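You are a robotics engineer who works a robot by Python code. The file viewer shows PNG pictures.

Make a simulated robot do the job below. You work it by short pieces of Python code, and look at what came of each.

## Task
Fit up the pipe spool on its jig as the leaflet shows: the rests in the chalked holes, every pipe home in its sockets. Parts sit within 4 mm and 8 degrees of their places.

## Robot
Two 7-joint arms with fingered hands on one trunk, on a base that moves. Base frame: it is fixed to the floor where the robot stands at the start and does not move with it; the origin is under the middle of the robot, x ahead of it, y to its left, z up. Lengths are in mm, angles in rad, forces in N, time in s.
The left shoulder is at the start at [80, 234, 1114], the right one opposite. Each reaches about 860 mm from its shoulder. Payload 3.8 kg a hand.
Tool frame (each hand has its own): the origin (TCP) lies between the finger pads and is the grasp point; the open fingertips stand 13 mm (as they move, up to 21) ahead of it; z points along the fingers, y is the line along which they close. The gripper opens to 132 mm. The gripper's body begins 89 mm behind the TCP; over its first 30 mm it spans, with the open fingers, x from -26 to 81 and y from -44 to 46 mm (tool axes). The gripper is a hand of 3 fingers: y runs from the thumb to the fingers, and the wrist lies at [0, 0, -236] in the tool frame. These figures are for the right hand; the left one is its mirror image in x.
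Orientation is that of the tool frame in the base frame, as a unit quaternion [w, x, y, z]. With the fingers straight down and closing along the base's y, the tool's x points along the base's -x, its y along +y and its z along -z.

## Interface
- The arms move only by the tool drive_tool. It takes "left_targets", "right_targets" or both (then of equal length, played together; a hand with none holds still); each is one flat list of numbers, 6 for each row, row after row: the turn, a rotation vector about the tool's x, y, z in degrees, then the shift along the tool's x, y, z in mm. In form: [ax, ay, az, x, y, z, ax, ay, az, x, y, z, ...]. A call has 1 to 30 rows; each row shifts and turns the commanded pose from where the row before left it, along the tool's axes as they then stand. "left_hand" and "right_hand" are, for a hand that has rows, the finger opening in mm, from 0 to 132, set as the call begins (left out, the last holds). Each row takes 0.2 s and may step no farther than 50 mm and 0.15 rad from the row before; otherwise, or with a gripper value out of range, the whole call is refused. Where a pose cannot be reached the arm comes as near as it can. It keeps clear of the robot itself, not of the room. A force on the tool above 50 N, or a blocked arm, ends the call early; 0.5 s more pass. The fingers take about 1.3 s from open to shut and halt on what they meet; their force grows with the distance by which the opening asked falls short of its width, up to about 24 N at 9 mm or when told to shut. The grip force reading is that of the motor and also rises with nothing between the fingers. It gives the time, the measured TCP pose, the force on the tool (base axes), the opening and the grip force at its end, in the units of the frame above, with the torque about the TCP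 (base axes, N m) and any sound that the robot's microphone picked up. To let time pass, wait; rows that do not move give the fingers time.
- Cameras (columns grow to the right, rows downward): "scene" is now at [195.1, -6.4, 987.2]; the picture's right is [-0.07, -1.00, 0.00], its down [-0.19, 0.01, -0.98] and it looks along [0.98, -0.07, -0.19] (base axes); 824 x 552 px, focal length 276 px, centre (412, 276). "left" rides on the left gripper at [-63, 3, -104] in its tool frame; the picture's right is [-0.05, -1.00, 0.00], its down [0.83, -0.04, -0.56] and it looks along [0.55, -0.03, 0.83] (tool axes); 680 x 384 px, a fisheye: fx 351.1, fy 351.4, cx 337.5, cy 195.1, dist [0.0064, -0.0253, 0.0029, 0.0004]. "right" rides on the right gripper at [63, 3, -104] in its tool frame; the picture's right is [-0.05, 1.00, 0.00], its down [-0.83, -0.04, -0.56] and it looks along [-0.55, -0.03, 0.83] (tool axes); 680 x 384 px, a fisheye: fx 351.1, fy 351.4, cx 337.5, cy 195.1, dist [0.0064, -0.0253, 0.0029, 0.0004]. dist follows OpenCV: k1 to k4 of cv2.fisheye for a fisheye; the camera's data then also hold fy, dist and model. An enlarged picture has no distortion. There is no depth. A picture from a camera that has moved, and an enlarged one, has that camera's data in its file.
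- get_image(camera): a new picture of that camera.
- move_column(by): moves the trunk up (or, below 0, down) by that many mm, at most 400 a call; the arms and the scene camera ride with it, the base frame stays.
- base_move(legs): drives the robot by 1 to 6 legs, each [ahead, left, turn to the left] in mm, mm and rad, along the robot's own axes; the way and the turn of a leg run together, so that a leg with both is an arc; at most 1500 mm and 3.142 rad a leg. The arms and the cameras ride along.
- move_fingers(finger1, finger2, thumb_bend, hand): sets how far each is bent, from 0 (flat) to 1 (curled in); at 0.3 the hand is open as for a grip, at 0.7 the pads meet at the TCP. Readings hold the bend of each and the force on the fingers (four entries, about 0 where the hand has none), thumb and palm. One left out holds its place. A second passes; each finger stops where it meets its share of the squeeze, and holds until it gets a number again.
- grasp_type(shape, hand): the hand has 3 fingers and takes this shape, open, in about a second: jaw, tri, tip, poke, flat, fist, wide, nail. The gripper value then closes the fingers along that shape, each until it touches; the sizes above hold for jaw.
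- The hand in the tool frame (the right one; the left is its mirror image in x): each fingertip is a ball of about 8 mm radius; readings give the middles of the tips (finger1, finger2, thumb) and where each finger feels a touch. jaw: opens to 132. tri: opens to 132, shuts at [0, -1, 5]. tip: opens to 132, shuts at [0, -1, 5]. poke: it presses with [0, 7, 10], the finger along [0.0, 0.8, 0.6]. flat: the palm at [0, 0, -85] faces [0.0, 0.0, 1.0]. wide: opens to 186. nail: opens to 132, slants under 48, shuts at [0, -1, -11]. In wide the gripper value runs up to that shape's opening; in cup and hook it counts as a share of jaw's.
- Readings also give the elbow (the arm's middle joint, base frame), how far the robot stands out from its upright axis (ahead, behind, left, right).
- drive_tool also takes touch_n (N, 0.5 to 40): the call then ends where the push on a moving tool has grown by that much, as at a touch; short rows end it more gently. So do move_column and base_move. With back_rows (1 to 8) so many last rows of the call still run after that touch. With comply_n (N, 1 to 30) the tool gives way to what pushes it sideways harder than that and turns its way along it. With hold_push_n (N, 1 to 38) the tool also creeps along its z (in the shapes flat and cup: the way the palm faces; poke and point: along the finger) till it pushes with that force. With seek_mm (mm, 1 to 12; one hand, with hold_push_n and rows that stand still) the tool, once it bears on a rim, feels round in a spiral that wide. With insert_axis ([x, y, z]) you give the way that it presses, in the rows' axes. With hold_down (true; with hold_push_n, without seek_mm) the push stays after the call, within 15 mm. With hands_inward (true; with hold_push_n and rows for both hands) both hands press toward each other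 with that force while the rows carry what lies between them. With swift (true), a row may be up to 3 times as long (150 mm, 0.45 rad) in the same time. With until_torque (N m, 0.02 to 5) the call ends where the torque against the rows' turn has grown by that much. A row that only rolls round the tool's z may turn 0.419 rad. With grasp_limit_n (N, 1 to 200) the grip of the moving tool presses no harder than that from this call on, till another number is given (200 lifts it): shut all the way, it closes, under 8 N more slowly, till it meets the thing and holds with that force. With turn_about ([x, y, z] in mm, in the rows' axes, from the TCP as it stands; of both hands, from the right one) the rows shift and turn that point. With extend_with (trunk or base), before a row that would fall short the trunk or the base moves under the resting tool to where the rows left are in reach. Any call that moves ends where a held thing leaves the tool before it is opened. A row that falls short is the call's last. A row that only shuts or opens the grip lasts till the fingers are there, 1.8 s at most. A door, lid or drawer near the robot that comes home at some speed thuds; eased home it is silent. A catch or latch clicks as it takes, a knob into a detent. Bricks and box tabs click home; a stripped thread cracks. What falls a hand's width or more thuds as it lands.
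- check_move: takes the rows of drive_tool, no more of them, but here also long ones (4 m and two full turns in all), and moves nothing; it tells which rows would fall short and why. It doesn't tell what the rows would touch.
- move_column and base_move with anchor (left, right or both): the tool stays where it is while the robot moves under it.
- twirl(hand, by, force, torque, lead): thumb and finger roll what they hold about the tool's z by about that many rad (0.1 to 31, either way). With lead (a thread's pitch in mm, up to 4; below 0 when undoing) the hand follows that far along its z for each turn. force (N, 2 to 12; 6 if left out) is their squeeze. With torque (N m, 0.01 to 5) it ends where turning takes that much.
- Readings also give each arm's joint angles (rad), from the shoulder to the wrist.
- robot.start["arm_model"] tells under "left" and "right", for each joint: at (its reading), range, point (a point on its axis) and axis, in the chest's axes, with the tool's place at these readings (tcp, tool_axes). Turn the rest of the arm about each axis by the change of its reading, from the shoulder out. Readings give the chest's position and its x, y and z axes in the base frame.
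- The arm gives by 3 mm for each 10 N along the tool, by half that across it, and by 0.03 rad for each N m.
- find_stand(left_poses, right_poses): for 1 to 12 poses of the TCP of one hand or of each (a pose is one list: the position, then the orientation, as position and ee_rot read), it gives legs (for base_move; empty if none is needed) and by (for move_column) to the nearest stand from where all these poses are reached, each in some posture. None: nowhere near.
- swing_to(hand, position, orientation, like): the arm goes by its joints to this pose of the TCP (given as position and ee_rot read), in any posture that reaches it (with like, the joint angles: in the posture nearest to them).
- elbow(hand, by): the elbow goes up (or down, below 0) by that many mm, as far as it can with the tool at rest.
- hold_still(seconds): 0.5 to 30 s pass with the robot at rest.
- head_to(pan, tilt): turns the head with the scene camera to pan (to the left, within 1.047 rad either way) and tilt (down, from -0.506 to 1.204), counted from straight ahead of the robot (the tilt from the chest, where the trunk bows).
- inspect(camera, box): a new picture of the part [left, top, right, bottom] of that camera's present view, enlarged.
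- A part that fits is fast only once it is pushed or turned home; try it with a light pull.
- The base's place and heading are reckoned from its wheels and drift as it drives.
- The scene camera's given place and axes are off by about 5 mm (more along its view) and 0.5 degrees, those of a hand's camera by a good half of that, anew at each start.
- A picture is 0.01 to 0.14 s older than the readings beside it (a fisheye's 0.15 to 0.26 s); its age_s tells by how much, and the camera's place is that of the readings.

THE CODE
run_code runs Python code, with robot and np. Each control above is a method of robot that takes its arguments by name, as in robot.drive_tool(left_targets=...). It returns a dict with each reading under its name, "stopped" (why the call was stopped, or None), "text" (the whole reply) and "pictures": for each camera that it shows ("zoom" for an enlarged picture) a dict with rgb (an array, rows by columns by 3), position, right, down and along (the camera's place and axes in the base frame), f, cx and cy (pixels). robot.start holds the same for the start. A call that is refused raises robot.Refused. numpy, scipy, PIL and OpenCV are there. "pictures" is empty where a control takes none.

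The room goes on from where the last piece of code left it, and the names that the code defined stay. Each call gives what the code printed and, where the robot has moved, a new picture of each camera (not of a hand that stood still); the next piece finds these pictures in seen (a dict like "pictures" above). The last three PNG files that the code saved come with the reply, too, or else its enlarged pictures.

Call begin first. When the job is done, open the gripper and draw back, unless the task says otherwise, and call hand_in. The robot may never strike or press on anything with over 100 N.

Request:
begin()

```text
The code runs in /workdir/runs/start0.
clock: 0.0
left_position: [438.2, 254.7, 1131.0]
left_ee_rot: [0.0, 0.0, 1.0, 0.0]
left_contact_force: [-1.1, -0.6, -0.2]
left_wrist_torque: [0.02, -0.02, -0.01]
left_grip_width: 131.8
left_finger_force: 0.1
left_shape: jaw
left_bend: [0.3, 0.3, 0.3]
left_finger forces: [0.1, 0.1, 0.0, 0.0, 0.1, 0.1]
left_fingertips: [[-11.1, 74.6, 4.9], [11.9, 74.0, 4.5], [0.0, -75.6, 4.0]]
left_joint angles: [2.168, 1.396, -1.038, 1.766, -1.11, 2.011, -0.562]
left_elbow: [274.3, 464.9, 1224.6]
right_position: [299.8, -53.8, 1155.6]
right_ee_rot: [0.0, 0.001, 1.0, 0.001]
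right_contact_force: [-0.5, -0.9, -0.3]
right_wrist_torque: [0.0, 0.02, 0.01]
right_grip_width: 131.7
right_finger_force: 0.1
right_shape: jaw
right_bend: [0.3, 0.3, 0.3]
right_finger forces: [0.1, 0.1, 0.0, 0.0, 0.0, 0.0]
right_fingertips: [[12.5, 74.1, 4.5], [-12.3, 73.8, 4.5], [0.2, -74.8, 4.1]]
right_joint angles: [2.311, 0.857, -0.808, 1.96, 2.251, -1.967, 0.304]
right_elbow: [357.0, -318.1, 1258.8]
trunk travel left (down, up): [-400.0, 82.0]
robot x, y, heading: [2.2, -1.6, -0.002]
stands out: [525.0, 280.0, 535.0, 386.0]
chest position: [33.6, 0.6, 1100.1]
chest axes: [[0.9148, 0.0, -0.4039], [0.0, 1.0, 0.0], [0.4039, 0.0, 0.9148]]
head pan, tilt: [-0.066, 0.194]
at 0 s; pictures: scene, right, left
```

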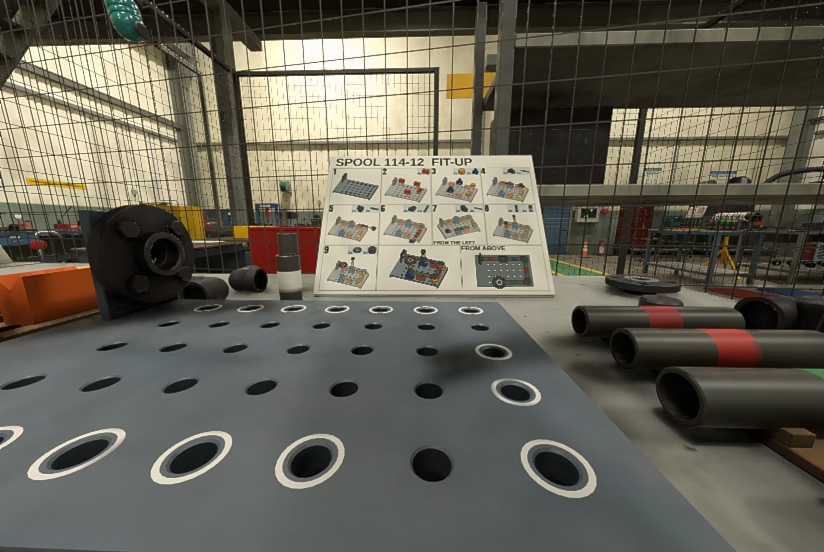

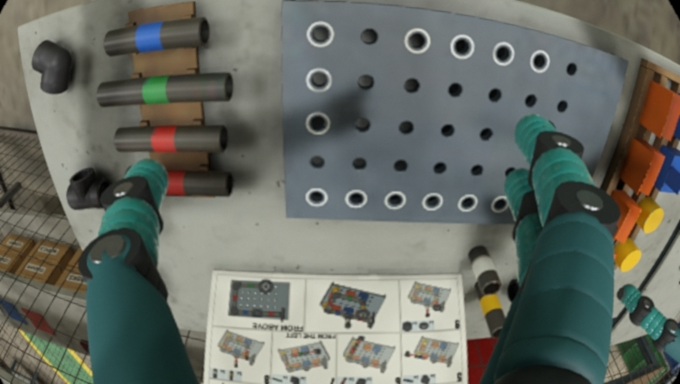

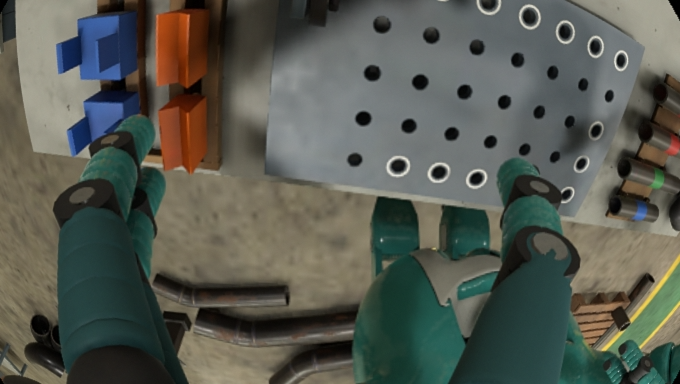

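```python
from PIL import Image
import json
print(robot.start.keys())
print(robot.start['arm_model'])
r=robot.inspect(camera='scene',box=[310,150,560,300])
print(r['text'])
print({k:(v if k!='rgb' else v.shape) for k,v in r['pictures']['zoom'].items()})
```

```text
dict_keys(['stopped', 'text', 'clock', 'left_position', 'left_ee_rot', 'left_contact_force', 'left_wrist_torque', 'left_grip_width', 'left_finger_force', 'left_shape', 'left_bend', 'left_finger forces', 'left_fingertips', 'left_joint angles', 'left_elbow', 'right_position', 'right_ee_rot', 'right_contact_force', 'right_wrist_torque', 'right_grip_width', 'right_finger_force', 'right_shape', 'right_bend', 'right_finger forces', 'right_fingertips', 'right_joint angles', 'right_elbow', 'trunk travel left (down, up)', 'robot x, y, heading', 'stands out', 'chest position', 'chest axes', 'head pan, tilt', 'pictures', 'arm_model'])
{'left': {'at': [2.16683, 1.39644, -1.03865, 1.76592, -1.1102, 2.00992, -0.56165], 'range': [[-1.15192, 2.96706], [-0.40143, 2.56563], [-2.56563, 2.56563], [0.03491, 2.51327], [-2.86234, 2.86234], [-2.00713, 2.00713], [-3.00197, 3.00197]], 'point': [[20.0, 173.9, 0.0], [36.9, 233.5, 30.4], [73.4, 308.4, 79.5], [169.1, 464.5, 214.8], [207.7, 410.5, 289.1], [262.3, 255.6, 407.4], [284.5, 255.5, 357.1]], 'axis': [[0.0, -0.9553, -0.2955], [-0.5614, -0.2446, 0.7906], [-0.378, -0.7741, -0.5079], [0.8573, -0.0856, -0.5076], [-0.2695, 0.7655, -0.5843], [0.774, 0.5332, 0.3416], [-0.404, 0.0005, 0.9147]], 'slides': [False, False, False, False, False, False, False], 'tcp': [357.8, 255.4, 191.2], 'tool_axes': [[-0.9147, -0.0008, -0.404], [-0.0005, 1.0, -0.0008], [0.404, -0.0005, -0.9147]]}, 'right': {'at': [2.31047, 0.85643, -0.80896, 1.96035, 2.25113, -1.96751, 0.30316], 'range': [[-1.15192, 2.96706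], [-0.40143, 2.56563], [-2.56563, 2.56563], [0.03491, 2.51327], [-2.86234, 2.86234], [-2.00713, 2.00713], [-3.00197, 3.00197]], 'point': [[20.0, -173.9, 0.0], [35.1, -232.8, 32.6], [95.7, -265.3, 100.6], [231.9, -316.9, 275.5], [208.2, -233.1, 324.2], [125.7, -55.0, 373.4], [147.9, -55.0, 323.1]], 'axis': [[0.0, -0.9553, 0.2955], [0.6741, -0.2183, -0.7057], [0.6272, -0.3355, 0.7029], [-0.757, -0.4746, 0.449], [-0.4075, 0.8802, 0.2434], [0.8733, 0.2976, 0.3858], [0.4039, 0.0009, -0.9148]], 'slides': [False, False, False, False, False, False, False], 'tcp': [221.2, -54.8, 157.2], 'tool_axes': [[-0.9148, 0.001, -0.4039], [0.0006, 1.0, 0.0012], [0.4039, 0.0009, -0.9148]]}}
3.30 times; it has an f, cx and cy of its own
{'position': array([195.1,  -6.4, 987.2]), 'right': array([-0.067 , -0.9978,  0.    ]), 'down': array([-0.1925,  0.0129, -0.9812]), 'along': array([ 0.979 , -0.0657, -0.1929]), 'f': 910.1, 'cx': 336.2, 'cy': 444.1, 'age_s': 0.032, 'rgb': (552, 824, 3)}
at 0 s; pictures: 002_zoom.png
```

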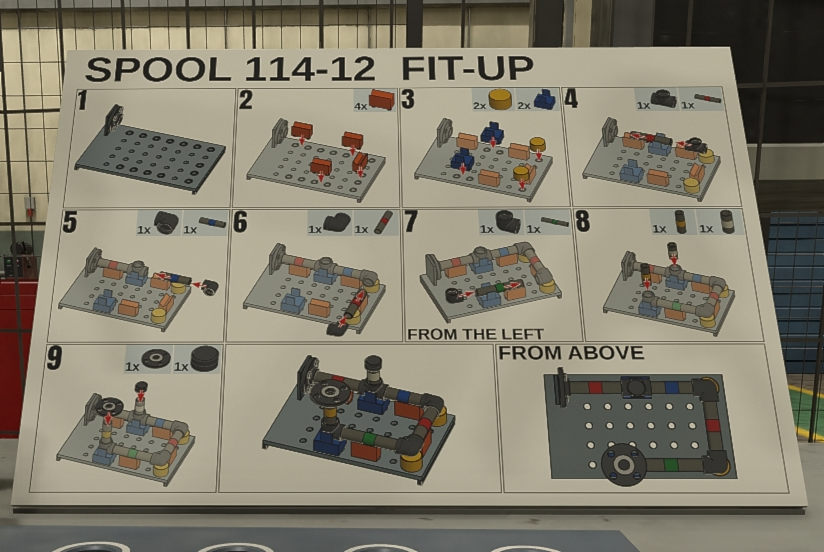

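```python
def zoom(cam,box,name=None):
    r=robot.inspect(camera=cam,box=box)
    p=r['pictures']['zoom']
    if name: Image.fromarray(p['rgb']).save(name)
    return p
a=zoom('scene',[325,165,440,240],'a.png')
a=zoom('scene',[425,165,540,240],'b.png')
a=zoom('scene',[320,225,435,300],'c.png')
```

```text
at 0 s; pictures: a.png, b.png, c.png
```

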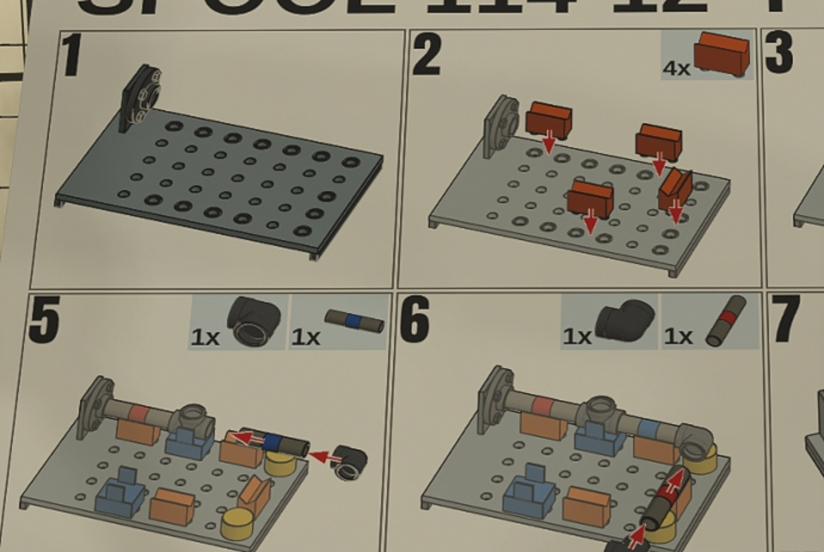

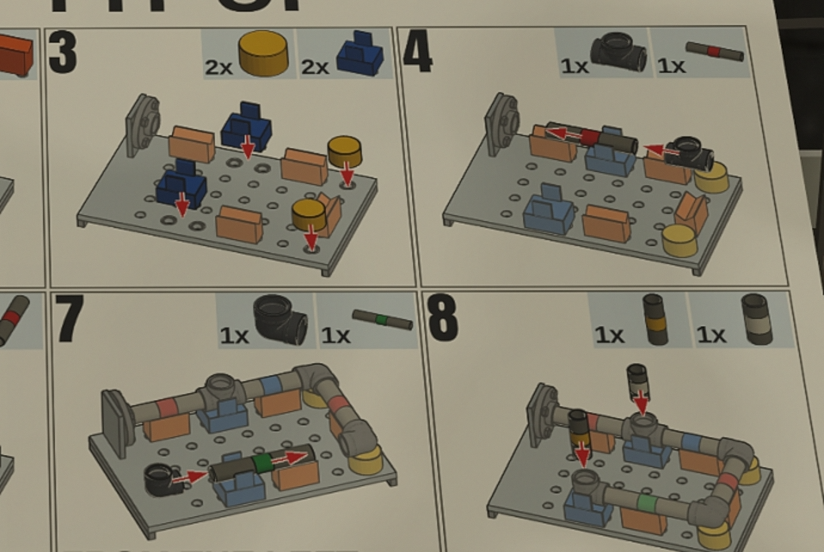

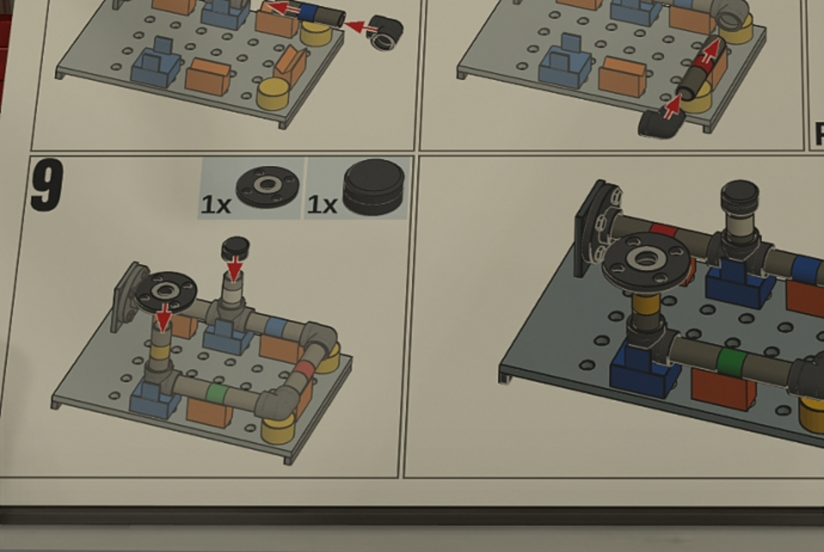

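```python
a=zoom('scene',[430,200,555,295],'a.png')
a=zoom('scene',[375,240,465,295],'b.png')
a=zoom('scene',[460,240,550,295],'c.png')
```

```text
at 0 s; pictures: a.png, b.png, c.png
```

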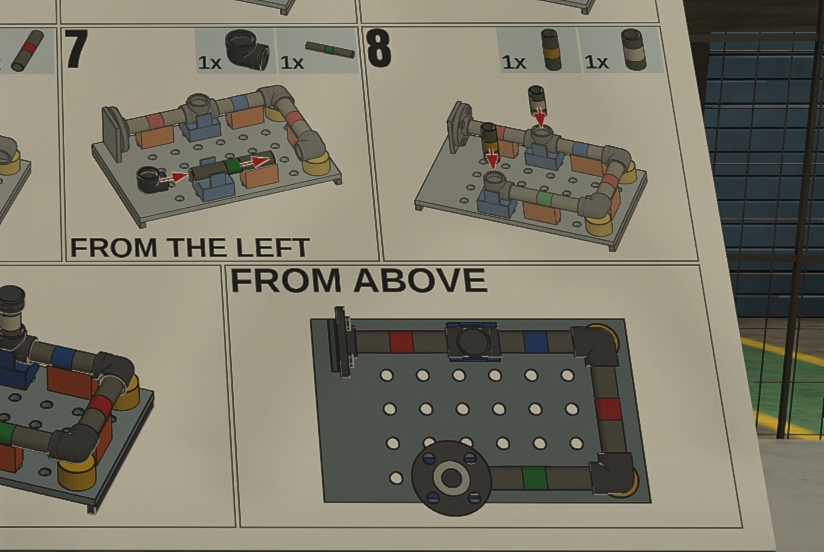

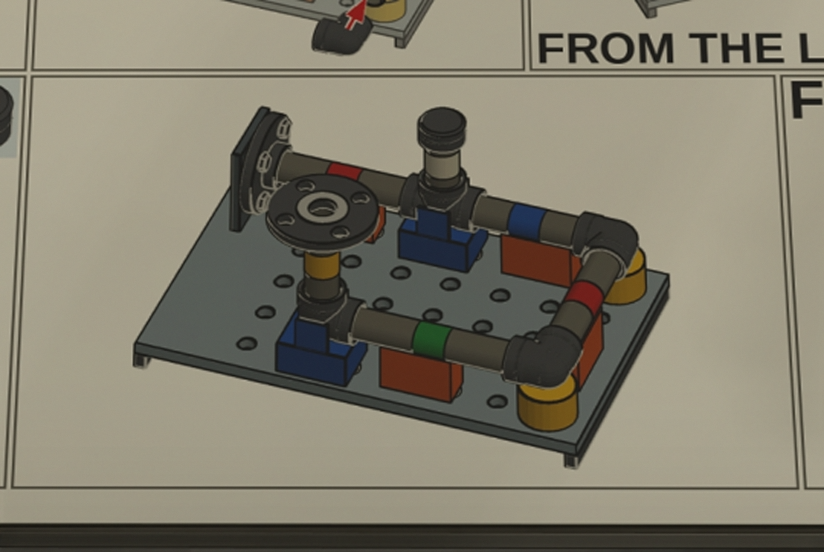

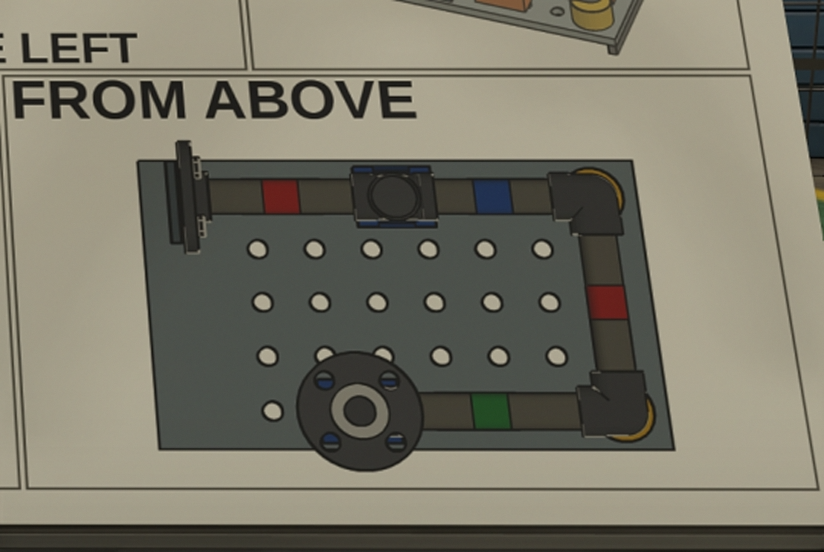

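```python
import time,datetime
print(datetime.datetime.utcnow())
r=robot.head_to(pan=0.8,tilt=0.3); Image.fromarray(r['pictures']['scene']['rgb']).save('a.png'); S1=r['pictures']['scene']
print(r['text'])
r=robot.head_to(pan=-0.8,tilt=0.3); Image.fromarray(r['pictures']['scene']['rgb']).save('b.png'); S2=r['pictures']['scene']
r=robot.head_to(pan=0,tilt=0.5); S3=r['pictures']['scene']
print({k:v for k,v in S3.items() if k!='rgb'})
print({k:v for k,v in robot.start['pictures']['left'].items() if k!='rgb'})
```

```text
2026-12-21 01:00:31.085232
Traceback (most recent call last):
  File "code4", line 3, in <module>
    r=robot.head_to(pan=0.8,tilt=0.3); Image.fromarray(r['pictures']['scene']['rgb']).save('a.png'); S1=r['pictures']['scene']
                                                       ~~~~~~~~~~~~~^^^^^^^^^
KeyError: 'scene'
at 2 s; pictures: scene
```

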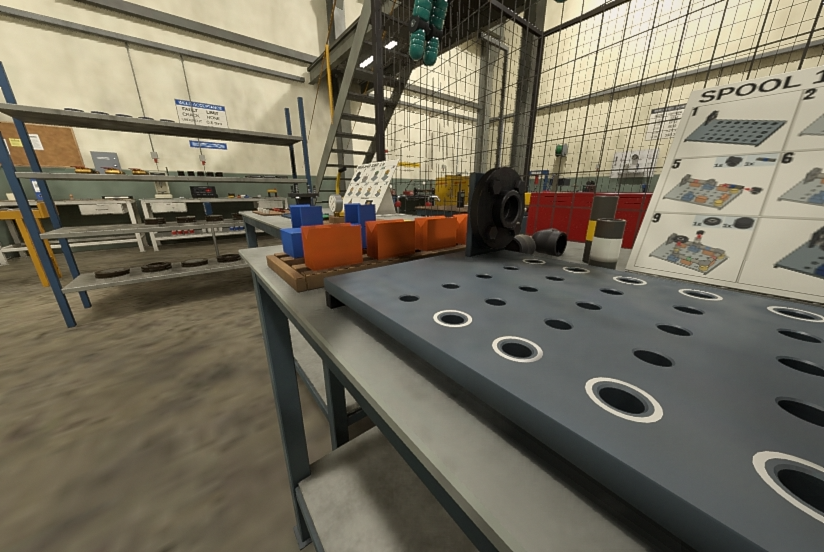

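```python
def pic(cam,name=None):
    r=robot.get_image(camera=cam); p=r['pictures'][cam]
    if name: Image.fromarray(p['rgb']).save(name)
    return p
def info(p): return {k:(np.round(v,4).tolist() if isinstance(v,np.ndarray) else v) for k,v in p.items() if k!='rgb'}
S0=robot.start['pictures']['scene'];L0=robot.start['pictures']['left'];R0=robot.start['pictures']['right']
S1=seen['scene']
print(info(L0));print(info(R0))
r=robot.move_column(by=80); print(r['text'])
S2=pic('scene','a.png'); print(info(S2))
robot.head_to(pan=-0.8,tilt=0.4); S3=pic('scene','b.png')
robot.head_to(pan=0,tilt=0.4); S4=pic('scene')
```

```text
{'position': [501.9, 258.8, 1236.7], 'right': [0.0524, -0.9986, 0.0005], 'down': [-0.8307, -0.0433, 0.5549], 'along': [-0.5541, -0.0294, -0.8319], 'f': 351.1, 'cx': 337.5, 'cy': 195.1, 'fy': 351.4, 'dist': [0.0064, -0.0253, 0.0029, 0.0004], 'model': 'fisheye', 'age_s': 0.174}
{'position': [236.5, -50.1, 1260.7], 'right': [0.0523, 0.9986, 0.0026], 'down': [0.8307, -0.0448, 0.5549], 'along': [0.5543, -0.0269, -0.8319], 'f': 351.1, 'cx': 337.5, 'cy': 195.1, 'fy': 351.4, 'dist': [0.0064, -0.0253, 0.0029, 0.0004], 'model': 'fisheye', 'age_s': 0.195}
clock: 3.2
left_position: [440.0, 256.3, 1207.6]
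left_ee_rot: [-0.004, -0.001, 1.0, -0.002]
left_contact_force: [-0.9, 0.5, 1.0]
left_wrist_torque: [-0.02, -0.01, -0.01]
left_grip_width: 131.8
left_finger_force: 0.0
left_shape: jaw
left_bend: [0.3, 0.3, 0.3]
left_finger forces: [0.0, 0.1, 0.1, 0.1, 0.0, 0.0]
left_fingertips: [[-11.1, 74.6, 4.9], [11.9, 74.0, 4.5], [0.0, -75.6, 4.0]]
left_joint angles: [1.838, 1.215, -1.019, 1.576, -1.222, 2.011, -0.682]
left_elbow: [250.7, 443.7, 1310.7]
right_position: [302.2, -55.4, 1232.7]
right_ee_rot: [-0.004, 0.001, 1.0, 0.0]
right_contact_force: [-0.7, 0.3, -0.3]
right_wrist_torque: [-0.03, -0.01, 0.01]
right_grip_width: 131.7
right_finger_force: 0.0
right_shape: jaw
right_bend: [0.3, 0.3, 0.3]
right_finger forces: [0.0, 0.0, 0.0, 0.0, 0.0, 0.0]
right_fingertips: [[12.5, 74.1, 4.5], [-12.3, 73.8, 4.5], [0.2, -74.8, 4.1]]
right_joint angles: [1.965, 0.773, -0.796, 1.838, 2.128, -2.012, 0.145]
right_elbow: [317.2, -317.6, 1329.6]
trunk travel left (down, up): [-480.0, 2.0]
robot x, y, heading: [2.3, -1.6, -0.002]
stands out: [528.0, 280.0, 514.0, 386.0]
chest position: [-11.5, 0.4, 1181.0]
chest axes: [[0.9902, -0.0001, -0.1398], [0.0, 1.0, -0.0002], [0.1398, 0.0002, 0.9902]]
head pan, tilt: [0.801, 0.302]
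{'position': [177.3, 69.6, 1082.9], 'right': [0.7177, -0.6964, -0.001], 'down': [-0.2085, -0.2135, -0.9544], 'along': [0.6644, 0.6852, -0.2984], 'f': 276.1, 'cx': 412.0, 'cy': 276.0, 'age_s': 0.023}
at 7 s; pictures: scene, right, left, a.png, b.png
```

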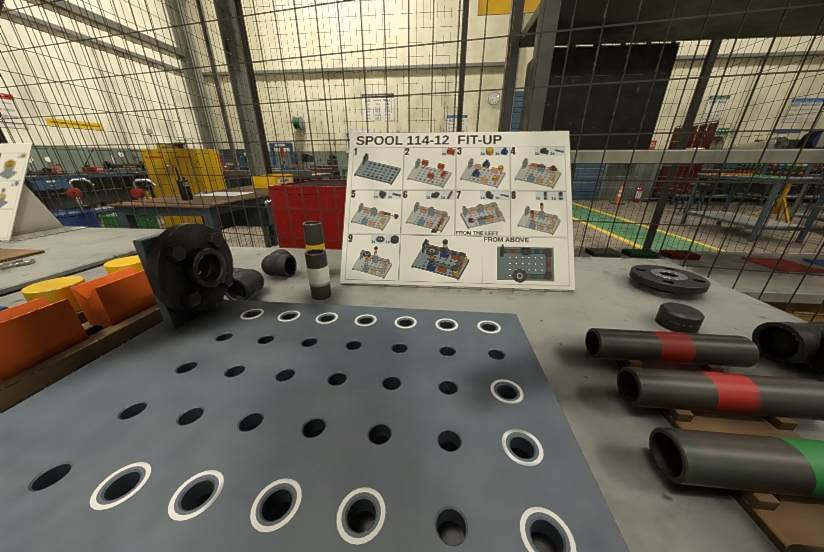

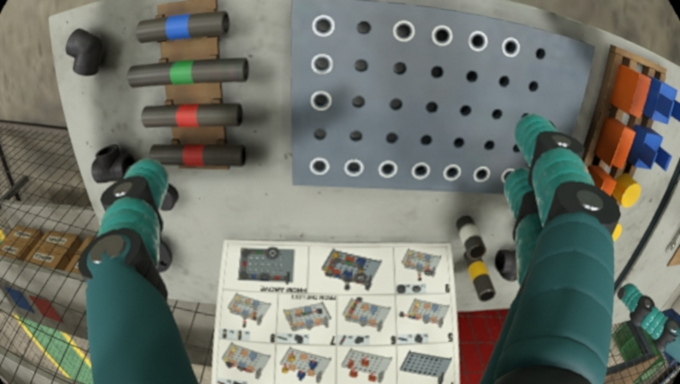

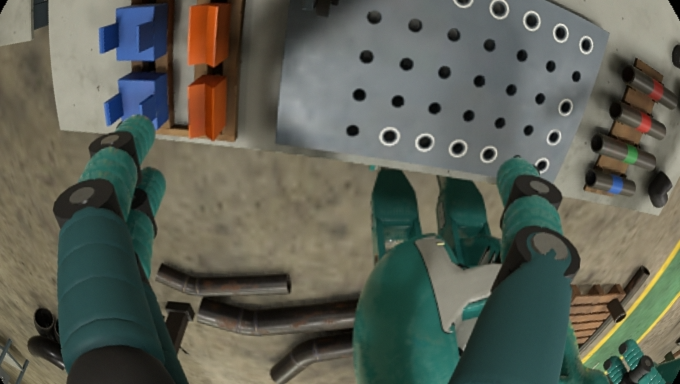

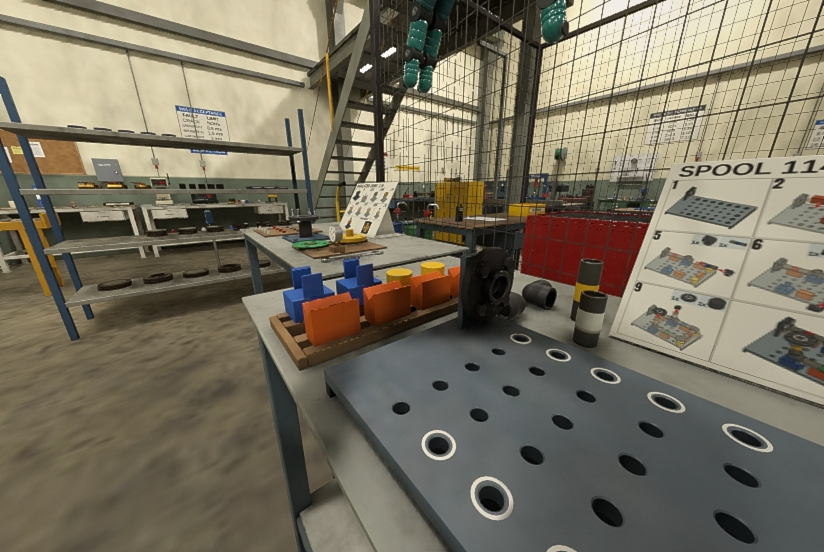

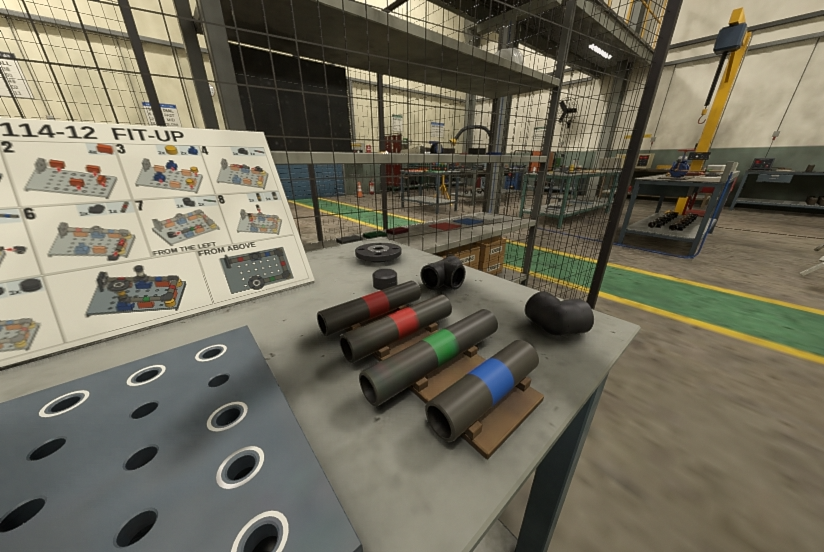

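```python
lib = r'''
import numpy as np, cv2
from PIL import Image, ImageDraw
from scipy.spatial.transform import Rotation as Rot
from scipy.optimize import least_squares
np.set_printoptions(suppress=True,precision=2,linewidth=160)
def camR(p): 
    M=np.array([p['right'],p['down'],p['along']],float).T
    u,s,vt=np.linalg.svd(M); return u@vt
def proj(p,X):
    X=np.asarray(X,float); c=(X-np.asarray(p['position'],float))@camR(p)
    fy=p.get('fy',p['f'])
    if p.get('model')=='fisheye':
        r=np.hypot(c[...,0],c[...,1]); th=np.arctan2(r,c[...,2]); k=p['dist']
        td=th*(1+k[0]*th**2+k[1]*th**4+k[2]*th**6+k[3]*th**8); s=td/np.maximum(r,1e-9)
        return np.stack([p['cx']+p['f']*s*c[...,0],p['cy']+fy*s*c[...,1]],-1)
    z=np.where(c[...,2]>1e-3,c[...,2],1e-3)
    return np.stack([p['cx']+p['f']*c[...,0]/z,p['cy']+fy*c[...,1]/z],-1)
def ray(p,uv):
    uv=np.asarray(uv,float); x=(uv[...,0]-p['cx'])/p['f']; y=(uv[...,1]-p['cy'])/p.get('fy',p['f'])
    if p.get('model')=='fisheye':
        td=np.hypot(x,y); th=td.copy(); k=p['dist']
        for _ in range(12):
            f=th*(1+k[0]*th**2+k[1]*th**4+k[2]*th**6+k[3]*th**8)-td
            th=th-f/(1+3*k[0]*th**2+5*k[1]*th**4+7*k[2]*th**6+9*k[3]*th**8)
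        s=np.sin(th)/np.maximum(td,1e-9); d=np.stack([x*s,y*s,np.cos(th)],-1)
    else:
        d=np.stack([x,y,np.ones_like(x)],-1); d=d/np.linalg.norm(d,axis=-1,keepdims=True)
    return d@camR(p).T
def onz(p,uv,z):
    d=ray(p,uv); o=np.asarray(p['position'],float); t=(z-o[2])/d[...,2]; return o+d*t[...,None]
def onplane(p,uv,p0,n):
    d=ray(p,uv); o=np.asarray(p['position'],float); n=np.asarray(n,float); t=((np.asarray(p0)-o)@n)/(d@n); return o+d*np.asarray(t)[...,None]
def tri(obs):
    A=np.zeros((3,3));b=np.zeros(3)
    for p,uv in obs:
        d=ray(p,uv);M=np.eye(3)-np.outer(d,d);A+=M;b+=M@np.asarray(p['position'],float)
    X=np.linalg.solve(A,b)
    return X,[round(float(np.linalg.norm(np.cross(X-p['position'],ray(p,uv)))),1) for p,uv in obs]
def ortho(p,z,xr,yr,s=1.5,grid=50,name=None):
    # picture from above: up = +x, left = +y
    xs=np.arange(xr[1],xr[0],-1/s); ys=np.arange(yr[1],yr[0],-1/s)
    Y,X=np.meshgrid(ys,xs); P=np.stack([X,Y,np.full_like(X,z)],-1)
    uv=proj(p,P).astype(np.float32)
    im=cv2.remap(p['rgb'],uv[...,0],uv[...,1],cv2.INTER_CUBIC)
    if grid:
        im=np.ascontiguousarray(im); ov=im.copy()
        for x in range(int(np.ceil(xr[0]/grid))*grid,int(xr[1])+1,grid):
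            v=int(round((xr[1]-x)*s)); cv2.line(ov,(0,v),(im.shape[1],v),(0,255,255),1); cv2.putText(im,str(x),(2,v-2),0,0.4,(255,255,0),1);cv2.putText(ov,str(x),(2,v-2),0,0.4,(255,255,0),1)
        for y in range(int(np.ceil(yr[0]/grid))*grid,int(yr[1])+1,grid):
            u=int(round((yr[1]-y)*s)); cv2.line(ov,(u,0),(u,im.shape[0]),(0,255,255),1); cv2.putText(im,str(y),(u+2,10),0,0.4,(255,255,0),1);cv2.putText(ov,str(y),(u+2,10),0,0.4,(255,255,0),1)
        im=cv2.addWeighted(im,0.7,ov,0.3,0)
    if name: Image.fromarray(im).save(name)
    return im
def save(im,name): Image.fromarray(im).save(name)
def Q2R(q): return Rot.from_quat([q[1],q[2],q[3],q[0]]).as_matrix()
def R2Q(R):
    q=Rot.from_matrix(R).as_quat(); return [float(q[3]),float(q[0]),float(q[1]),float(q[2])]
'''
open('lib.py','w').write(lib); exec(lib)
L1=seen['left'];R1=seen['right']
print(tri([(S0,(558,468)),(R0,(320,34)),(R1,(323,26)),(L0,(568,194)),(S4,(545,531))]))
print(tri([(S0,(472,310)),(R0,(316,197)),(R1,(319,166)),(L0,(621,60)),(S4,(489,327))]))
print(tri([(S0,(77,454)),(R0,(503,53)),(R1,(478,40)),(L0,(439,172)),(S4,(196,495))]))
```

```text
(array([286.19, -71.51, 889.66]), [0.7, 2.9, 2.1, 4.3, 1.5])
(array([486.77, -91.76, 888.99]), [2.0, 2.2, 1.9, 2.9, 0.9])
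(array([305.04, 130.88, 888.77]), [1.3, 3.0, 3.3, 4.0, 1.2])
at 7 s; pictures: none, as the robot has not moved
```

```python
ortho(R0,889,(200,700),(-400,450),1.2,50,'a.png')
ortho(L1,889,(200,700),(-250,600),1.2,50,'b.png')
ortho(S4,889,(200,700),(-400,450),1.2,50,'c.png');
```

```text
at 7 s; pictures: a.png, b.png, c.png
```

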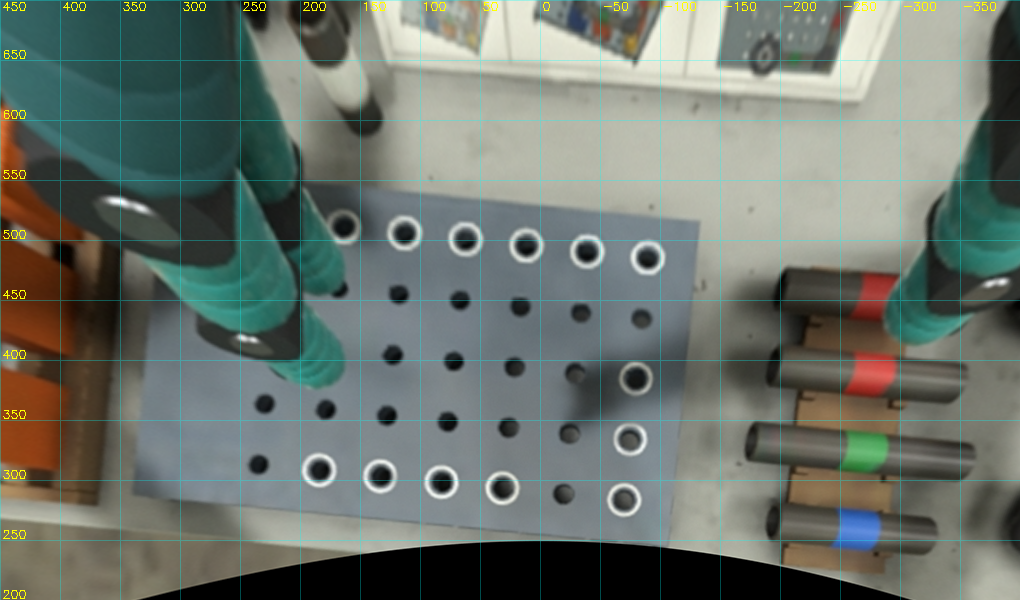

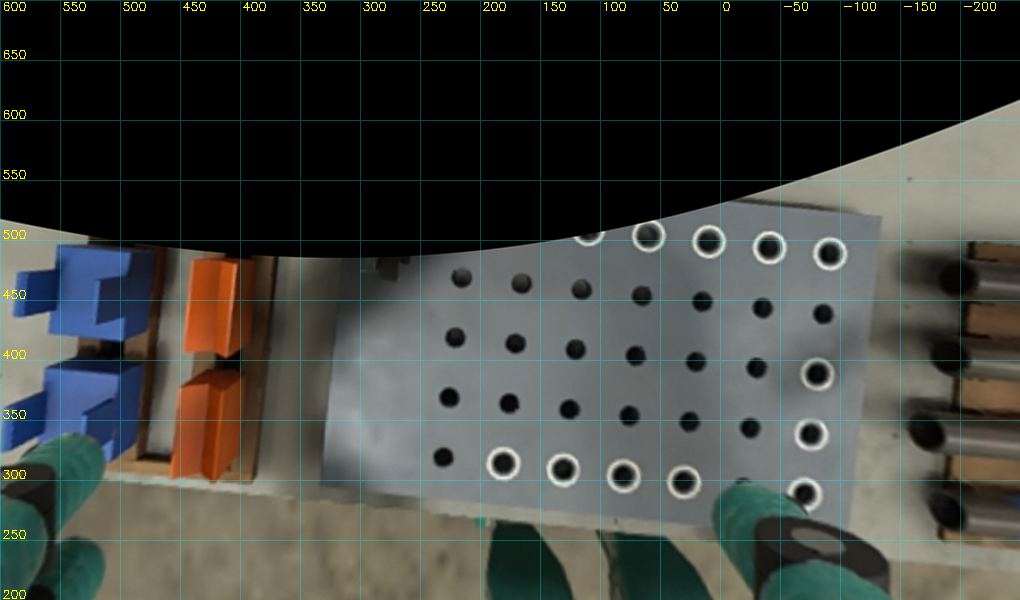

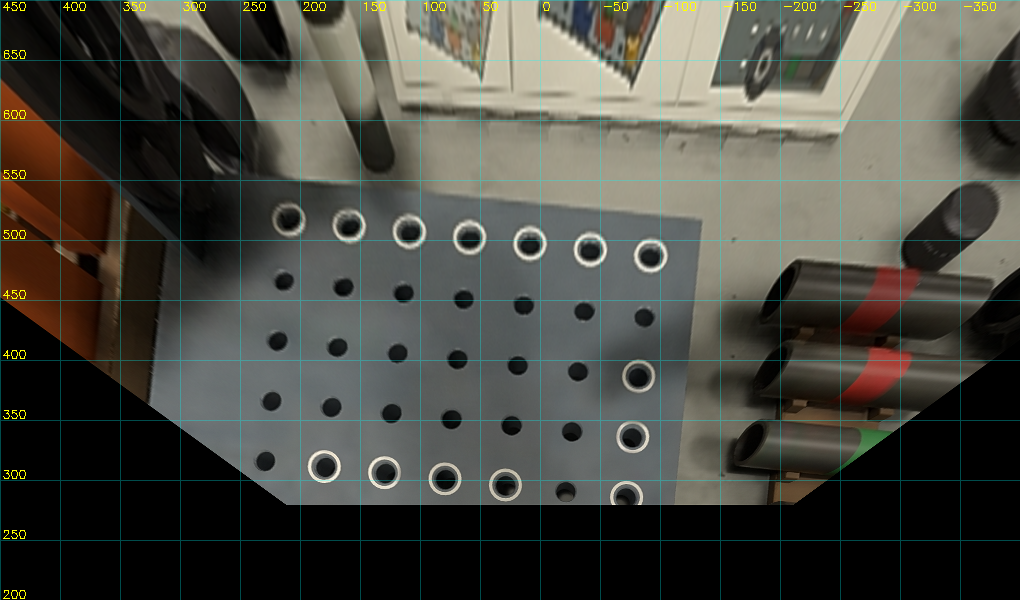

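```python
lib2 = r'''
ST={}
def upd(r):
    for k,v in r.items():
        if k not in('pictures',): ST[k]=v
    return r
def pose(h):
    q=np.array(ST[h+'_ee_rot'],float); return np.array(ST[h+'_position'],float),Q2R(q/np.linalg.norm(q))
def rows_between(p0,R0,p1,R1,step=30,astep=0.12,nmin=1):
    rv=Rot.from_matrix(R0.T@R1).as_rotvec()
    n=max(nmin,int(np.ceil(np.linalg.norm(p1-p0)/step)),int(np.ceil(np.linalg.norm(rv)/astep)))
    rows=[];R=R0.copy()
    for i in range(n):
        rows.append(list(np.degrees(rv/n))+list(R.T@((p1-p0)/n))); R=R@Rot.from_rotvec(rv/n).as_matrix()
    return rows
def flat(rows): return [float(x) for r in rows for x in r]
def brief(h,r=None):
    p,R=pose(h)
    print(h,'t',ST['clock'],'p',p,'z',R[:,2].round(3).tolist(),'y',R[:,1].round(3).tolist(),'F',ST[h+'_contact_force'],'T',ST[h+'_wrist_torque'],'w',ST[h+'_grip_width'],'gf',ST[h+'_finger_force'],'stop:',ST['stopped'])
def extra(r):
    keys=set(r.keys())
    for l in r['text'].split('\n'):
        if l.split(':')[0] not in keys or l.split(':')[0] in('sound','sounds','heard'): print('  >>',l)
def drive(h,rows,grip=None,quiet=False,**kw):
    a={h+'_targets':flat(rows)}
    if grip is not None: a[h+'_hand']=float(grip)
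    r=upd(robot.drive_tool(**a,**kw))
    if not quiet: brief(h)
    extra(r)
    return r
def go(h,p=None,R=None,grip=None,step=30,astep=0.12,quiet=False,tail=0,**kw):
    p0,R0=pose(h)
    p1=p0 if p is None else np.array(p,float); R1=R0 if R is None else R
    rows=rows_between(p0,R0,p1,R1,step,astep)+[[0]*6]*tail
    while rows:
        r=drive(h,rows[:30],grip,quiet=True,**kw); rows=rows[30:]
        if r['stopped']: break
    if not quiet:
        brief(h); pp,RR=pose(h); print('   err',pp-p1,'ang',round(float(np.degrees(np.linalg.norm(Rot.from_matrix(R1.T@RR).as_rotvec()))),2),'q',ST[h+'_joint angles'])
    return r
def chk(h,p,R,p0=None):
    pa,Ra=pose(h)
    r=robot.check_move(**{h+'_targets':flat(rows_between(pa,Ra,np.array(p,float),R,45,0.14)[:30])}); print(r['text']); return r
def Rz(a): return Rot.from_euler('z',a,degrees=True).as_matrix()
def Ry(a): return Rot.from_euler('y',a,degrees=True).as_matrix()
def Rx(a): return Rot.from_euler('x',a,degrees=True).as_matrix()
RD=np.array([[-1,0,0],[0,1,0],[0,0,-1]],float)
def still(s=0.5): return upd(robot.hold_still(seconds=s))
def pic(cam,name=None):
    r=robot.get_image(camera=cam); p=dict(r['pictures'][cam]); p['cam']=cam
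    if cam!='scene': p['tool']=pose(cam)
    if name: Image.fromarray(p['rgb']).save(name)
    return p
def zoom(cam,box,name=None):
    r=robot.inspect(camera=cam,box=[float(b) for b in box]); p=dict(r['pictures']['zoom']); p['cam']=cam
    if cam!='scene': p['tool']=pose(cam)
    if name: Image.fromarray(p['rgb']).save(name)
    return p
'''
open('lib2.py','w').write(lib2); exec(lib2)
r=still(); print(r['text'])
R=Ry(-30)@RD
print(R)
chk('left',[540,420,1130],R)
```

```text
clock: 7.3
left_position: [437.5, 255.5, 1211.3]
left_ee_rot: [-0.001, -0.001, 1.0, 0.0]
left_contact_force: [-0.9, -0.1, 0.6]
left_mean force: [-0.46, -0.04, 0.1]
left_wrist_torque: [-0.02, 0.03, 0.01]
left_grip_width: 131.8
left_finger_force: 0.1
left_shape: jaw
left_bend: [0.3, 0.3, 0.3]
left_finger forces: [0.0, 0.0, 0.1, 0.1, 0.1, 0.0]
left_fingertips: [[-11.1, 74.6, 4.9], [11.9, 74.0, 4.5], [0.0, -75.6, 4.0]]
left_joint angles: [1.841, 1.216, -1.018, 1.576, -1.222, 2.012, -0.682]
left_elbow: [245.7, 445.9, 1311.2]
right_position: [298.9, -54.5, 1234.3]
right_ee_rot: [0.0, 0.002, 1.0, 0.001]
right_contact_force: [0.3, -0.2, 0.6]
right_mean force: [-0.21, 0.0, -0.46]
right_wrist_torque: [0.0, -0.02, 0.01]
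right_grip_width: 131.7
right_finger_force: 0.1
right_shape: jaw
right_bend: [0.3, 0.3, 0.3]
right_finger forces: [0.0, 0.0, 0.1, 0.1, 0.1, 0.1]
right_fingertips: [[12.5, 74.1, 4.5], [-12.3, 73.8, 4.5], [0.2, -74.8, 4.1]]
right_joint angles: [1.967, 0.775, -0.796, 1.841, 2.128, -2.012, 0.147]
right_elbow: [312.9, -321.1, 1328.4]
trunk travel left (down, up): [-480.0, 2.0]
robot x, y, heading: [2.2, -1.6, -0.002]
stands out: [525.0, 280.0, 514.0, 386.0]
chest position: [-14.3, 0.7, 1180.8]
chest axes: [[0.9905, 0.0, -0.1372], [0.0, 1.0, 0.0], [0.1372, 0.0, 0.9905]]
head pan, tilt: [0.0, 0.4]
[[-0.87  0.    0.5 ]
 [ 0.    1.    0.  ]
 [-0.5   0.   -0.87]]
every row is in reach
left fingertips at the last pose, as now bent (base frame): [[554.0, 494.0, 1132.0], [533.0, 494.0, 1119.0], [543.0, 345.0, 1126.0]]
at 7 s; pictures: scene
```

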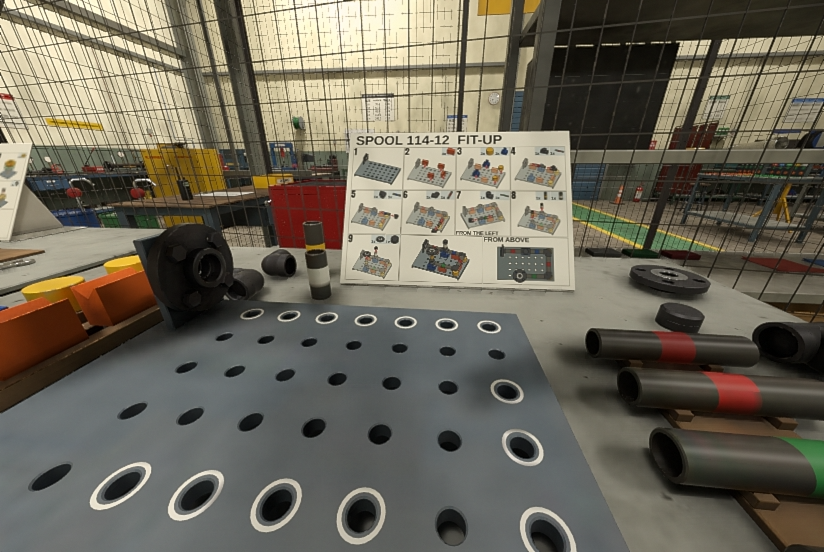

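```python
go('left',[580,400,1130],Ry(-30)@RD); still(); 
LA=pic('left'); print(info({k:v for k,v in LA.items() if k!='tool'}))
LAz=zoom('left',[150,0,530,384],'a.png')
```

```text
left t 9.3 p [ 580.5  400.7 1129.6] z [0.506, -0.005, -0.863] y [0.007, 1.0, -0.002] F [0.3, -1.0, -0.5] T [-0.02, 0.01, 0.01] w 131.8 gf 0.2 stop: None
   err [ 0.5  0.7 -0.4] ang 0.56 q [1.578, 1.47, -1.148, 1.546, -1.583, 1.283, -1.096]
{'position': [581.6, 404.2, 1254.0], 'right': [0.0412, -0.9988, 0.0293], 'down': [-0.9975, -0.0394, 0.0599], 'along': [-0.0586, -0.0316, -0.9978], 'f': 351.1, 'cx': 337.5, 'cy': 195.1, 'fy': 351.4, 'dist': [0.0064, -0.0253, 0.0029, 0.0004], 'model': 'fisheye', 'age_s': 0.171, 'cam': 'left'}
at 10 s; pictures: scene, left, a.png
```

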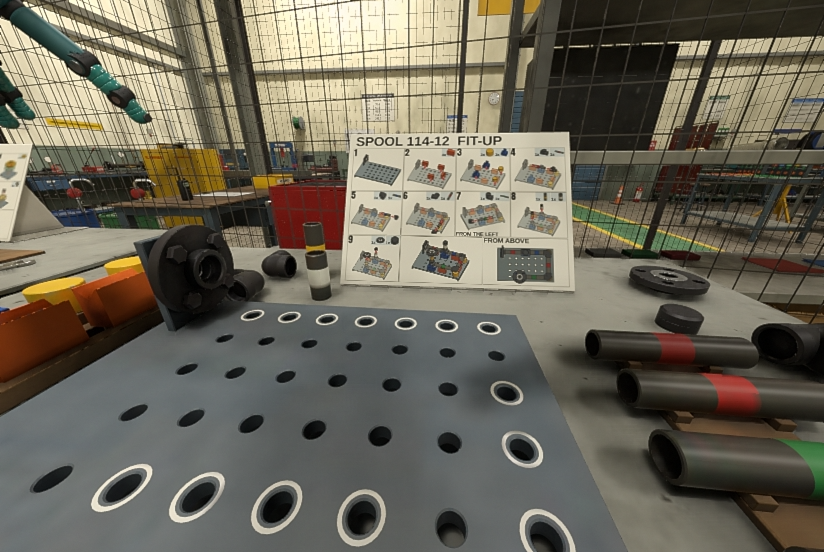

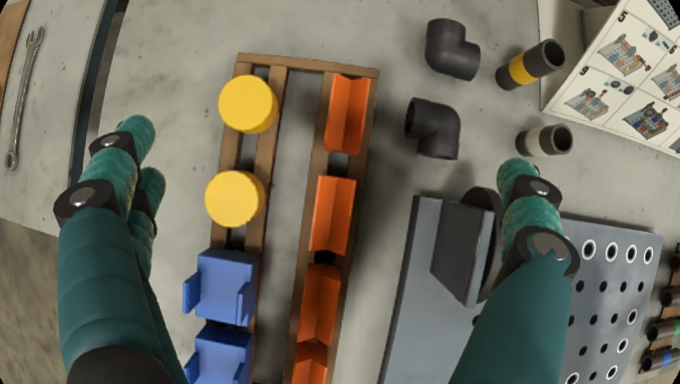

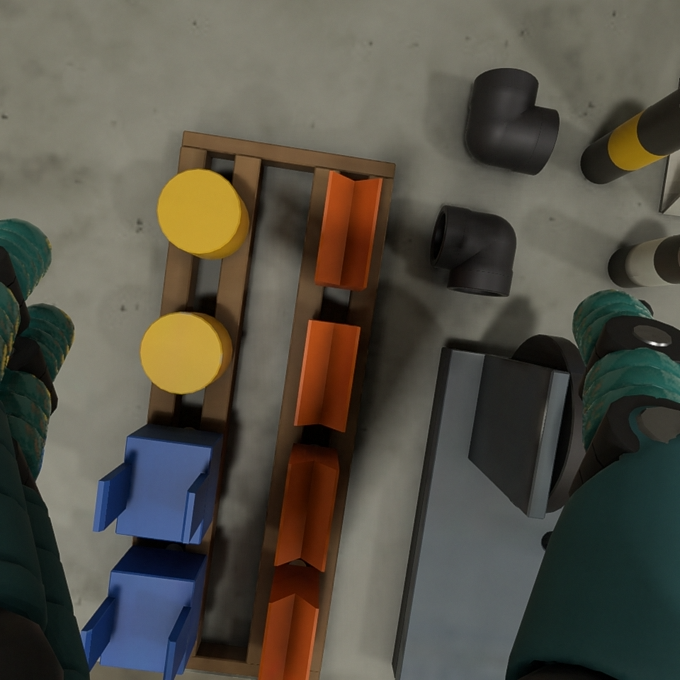

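```python
go('right',[330,-340,1090],RD); still(); 
RA=pic('right'); RAz=zoom('right',[150,0,530,384],'a.png')
go('right',[450,-340,1090],Ry(15)@RD); still(); 
RB=pic('right'); RBz=zoom('right',[150,0,530,384],'b.png')
```

```text
right t 12.5 p [ 331.8 -340.7 1089.1] z [-0.002, 0.002, -1.0] y [0.004, 1.0, 0.002] F [-0.4, -0.1, 0.1] T [0.02, -0.01, -0.03] w 131.7 gf 0.1 stop: None
   err [ 1.8 -0.7 -0.9] ang 0.28 q [1.468, 1.737, -0.99, 2.149, 1.958, -1.669, -0.757]
right t 14.2 p [ 448.  -339.9 1090.7] z [-0.264, -0.008, -0.965] y [-0.005, 1.0, -0.007] F [1.0, -0.3, 0.2] T [-0.01, -0.01, 0.0] w 131.7 gf 0.1 stop: None
   err [-2.   0.1  0.7] ang 0.59 q [1.691, 1.267, -1.288, 1.422, 1.929, -1.929, -1.002]
at 15 s; pictures: scene, right, a.png, b.png
```

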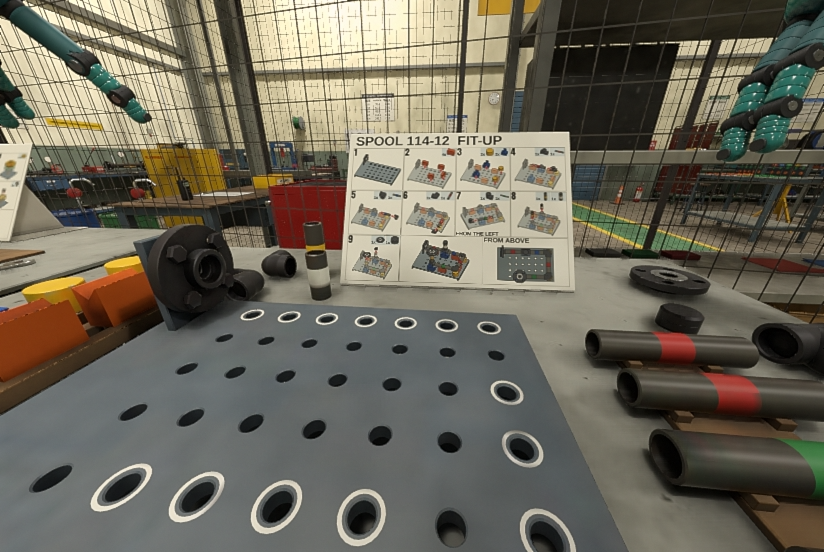

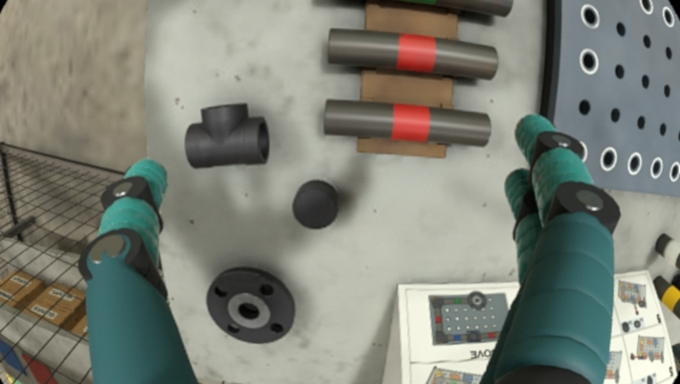

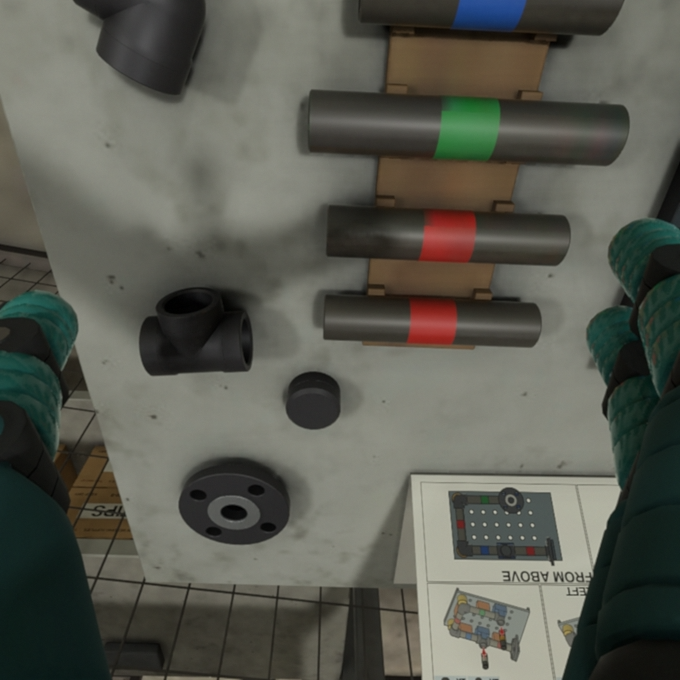

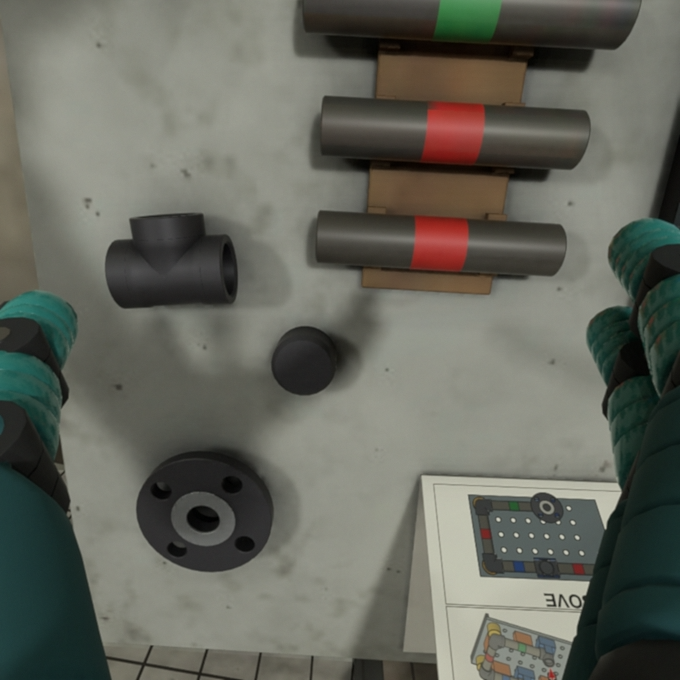

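```python
CAL={'right':[],'left':[]}
def calview(h,p,R):
    go(h,p,R,step=40,astep=0.14); still(0.6); P=pic(h); CAL[h].append(P); return P
calview('right',[310,-60,1080],RD)
calview('right',[380,-20,1060],Rz(30)@Ry(10)@RD)
calview('right',[400,-80,1060],Rz(80)@RD)
calview('right',[380,-40,1050],Rz(120)@RD)
im=np.vstack([np.hstack([CAL['right'][0]['rgb'],CAL['right'][1]['rgb']]),np.hstack([CAL['right'][2]['rgb'],CAL['right'][3]['rgb']])]); save(im,'a.png')
```

```text
right t 16.8 p [ 311.2  -58.3 1083.1] z [0.002, 0.008, -1.0] y [0.002, 1.0, 0.008] F [0.3, 0.8, -0.9] T [-0.02, -0.01, 0.03] w 131.7 gf 0.1 stop: None
   err [1.2 1.7 3.1] ang 0.49 q [1.927, 0.915, -1.265, 2.126, 1.958, -1.529, 0.063]
right t 18.7 p [ 380.1  -21.3 1058.5] z [-0.155, -0.091, -0.984] y [-0.502, 0.865, -0.001] F [0.2, 0.1, -0.3] T [0.01, 0.01, 0.01] w 131.7 gf 0.0 stop: None
   err [ 0.1 -1.3 -1.5] ang 0.39 q [1.857, 0.653, -1.306, 1.648, 1.95, -1.7, -0.695]
right t 21.1 p [ 400.6  -80.2 1060.1] z [0.002, -0.006, -1.0] y [-0.986, 0.168, -0.003] F [0.2, 0.2, -0.1] T [0.01, -0.02, 0.02] w 131.7 gf 0.2 stop: None
   err [ 0.6 -0.2  0.1] ang 0.5 q [1.733, 0.873, -1.178, 1.862, 1.789, -1.669, -1.593]
right t 23.1 p [ 381.1  -38.9 1051.1] z [0.001, 0.006, -1.0] y [-0.865, -0.501, -0.004] F [-0.7, -0.4, 0.4] T [-0.05, 0.03, -0.02] w 131.7 gf 0.1 stop: None
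   err [1.1 1.1 1.1] ang 0.38 q [1.723, 0.763, -1.15, 1.88, 1.758, -1.67, -2.168]
at 24 s; pictures: scene, right, a.png
```

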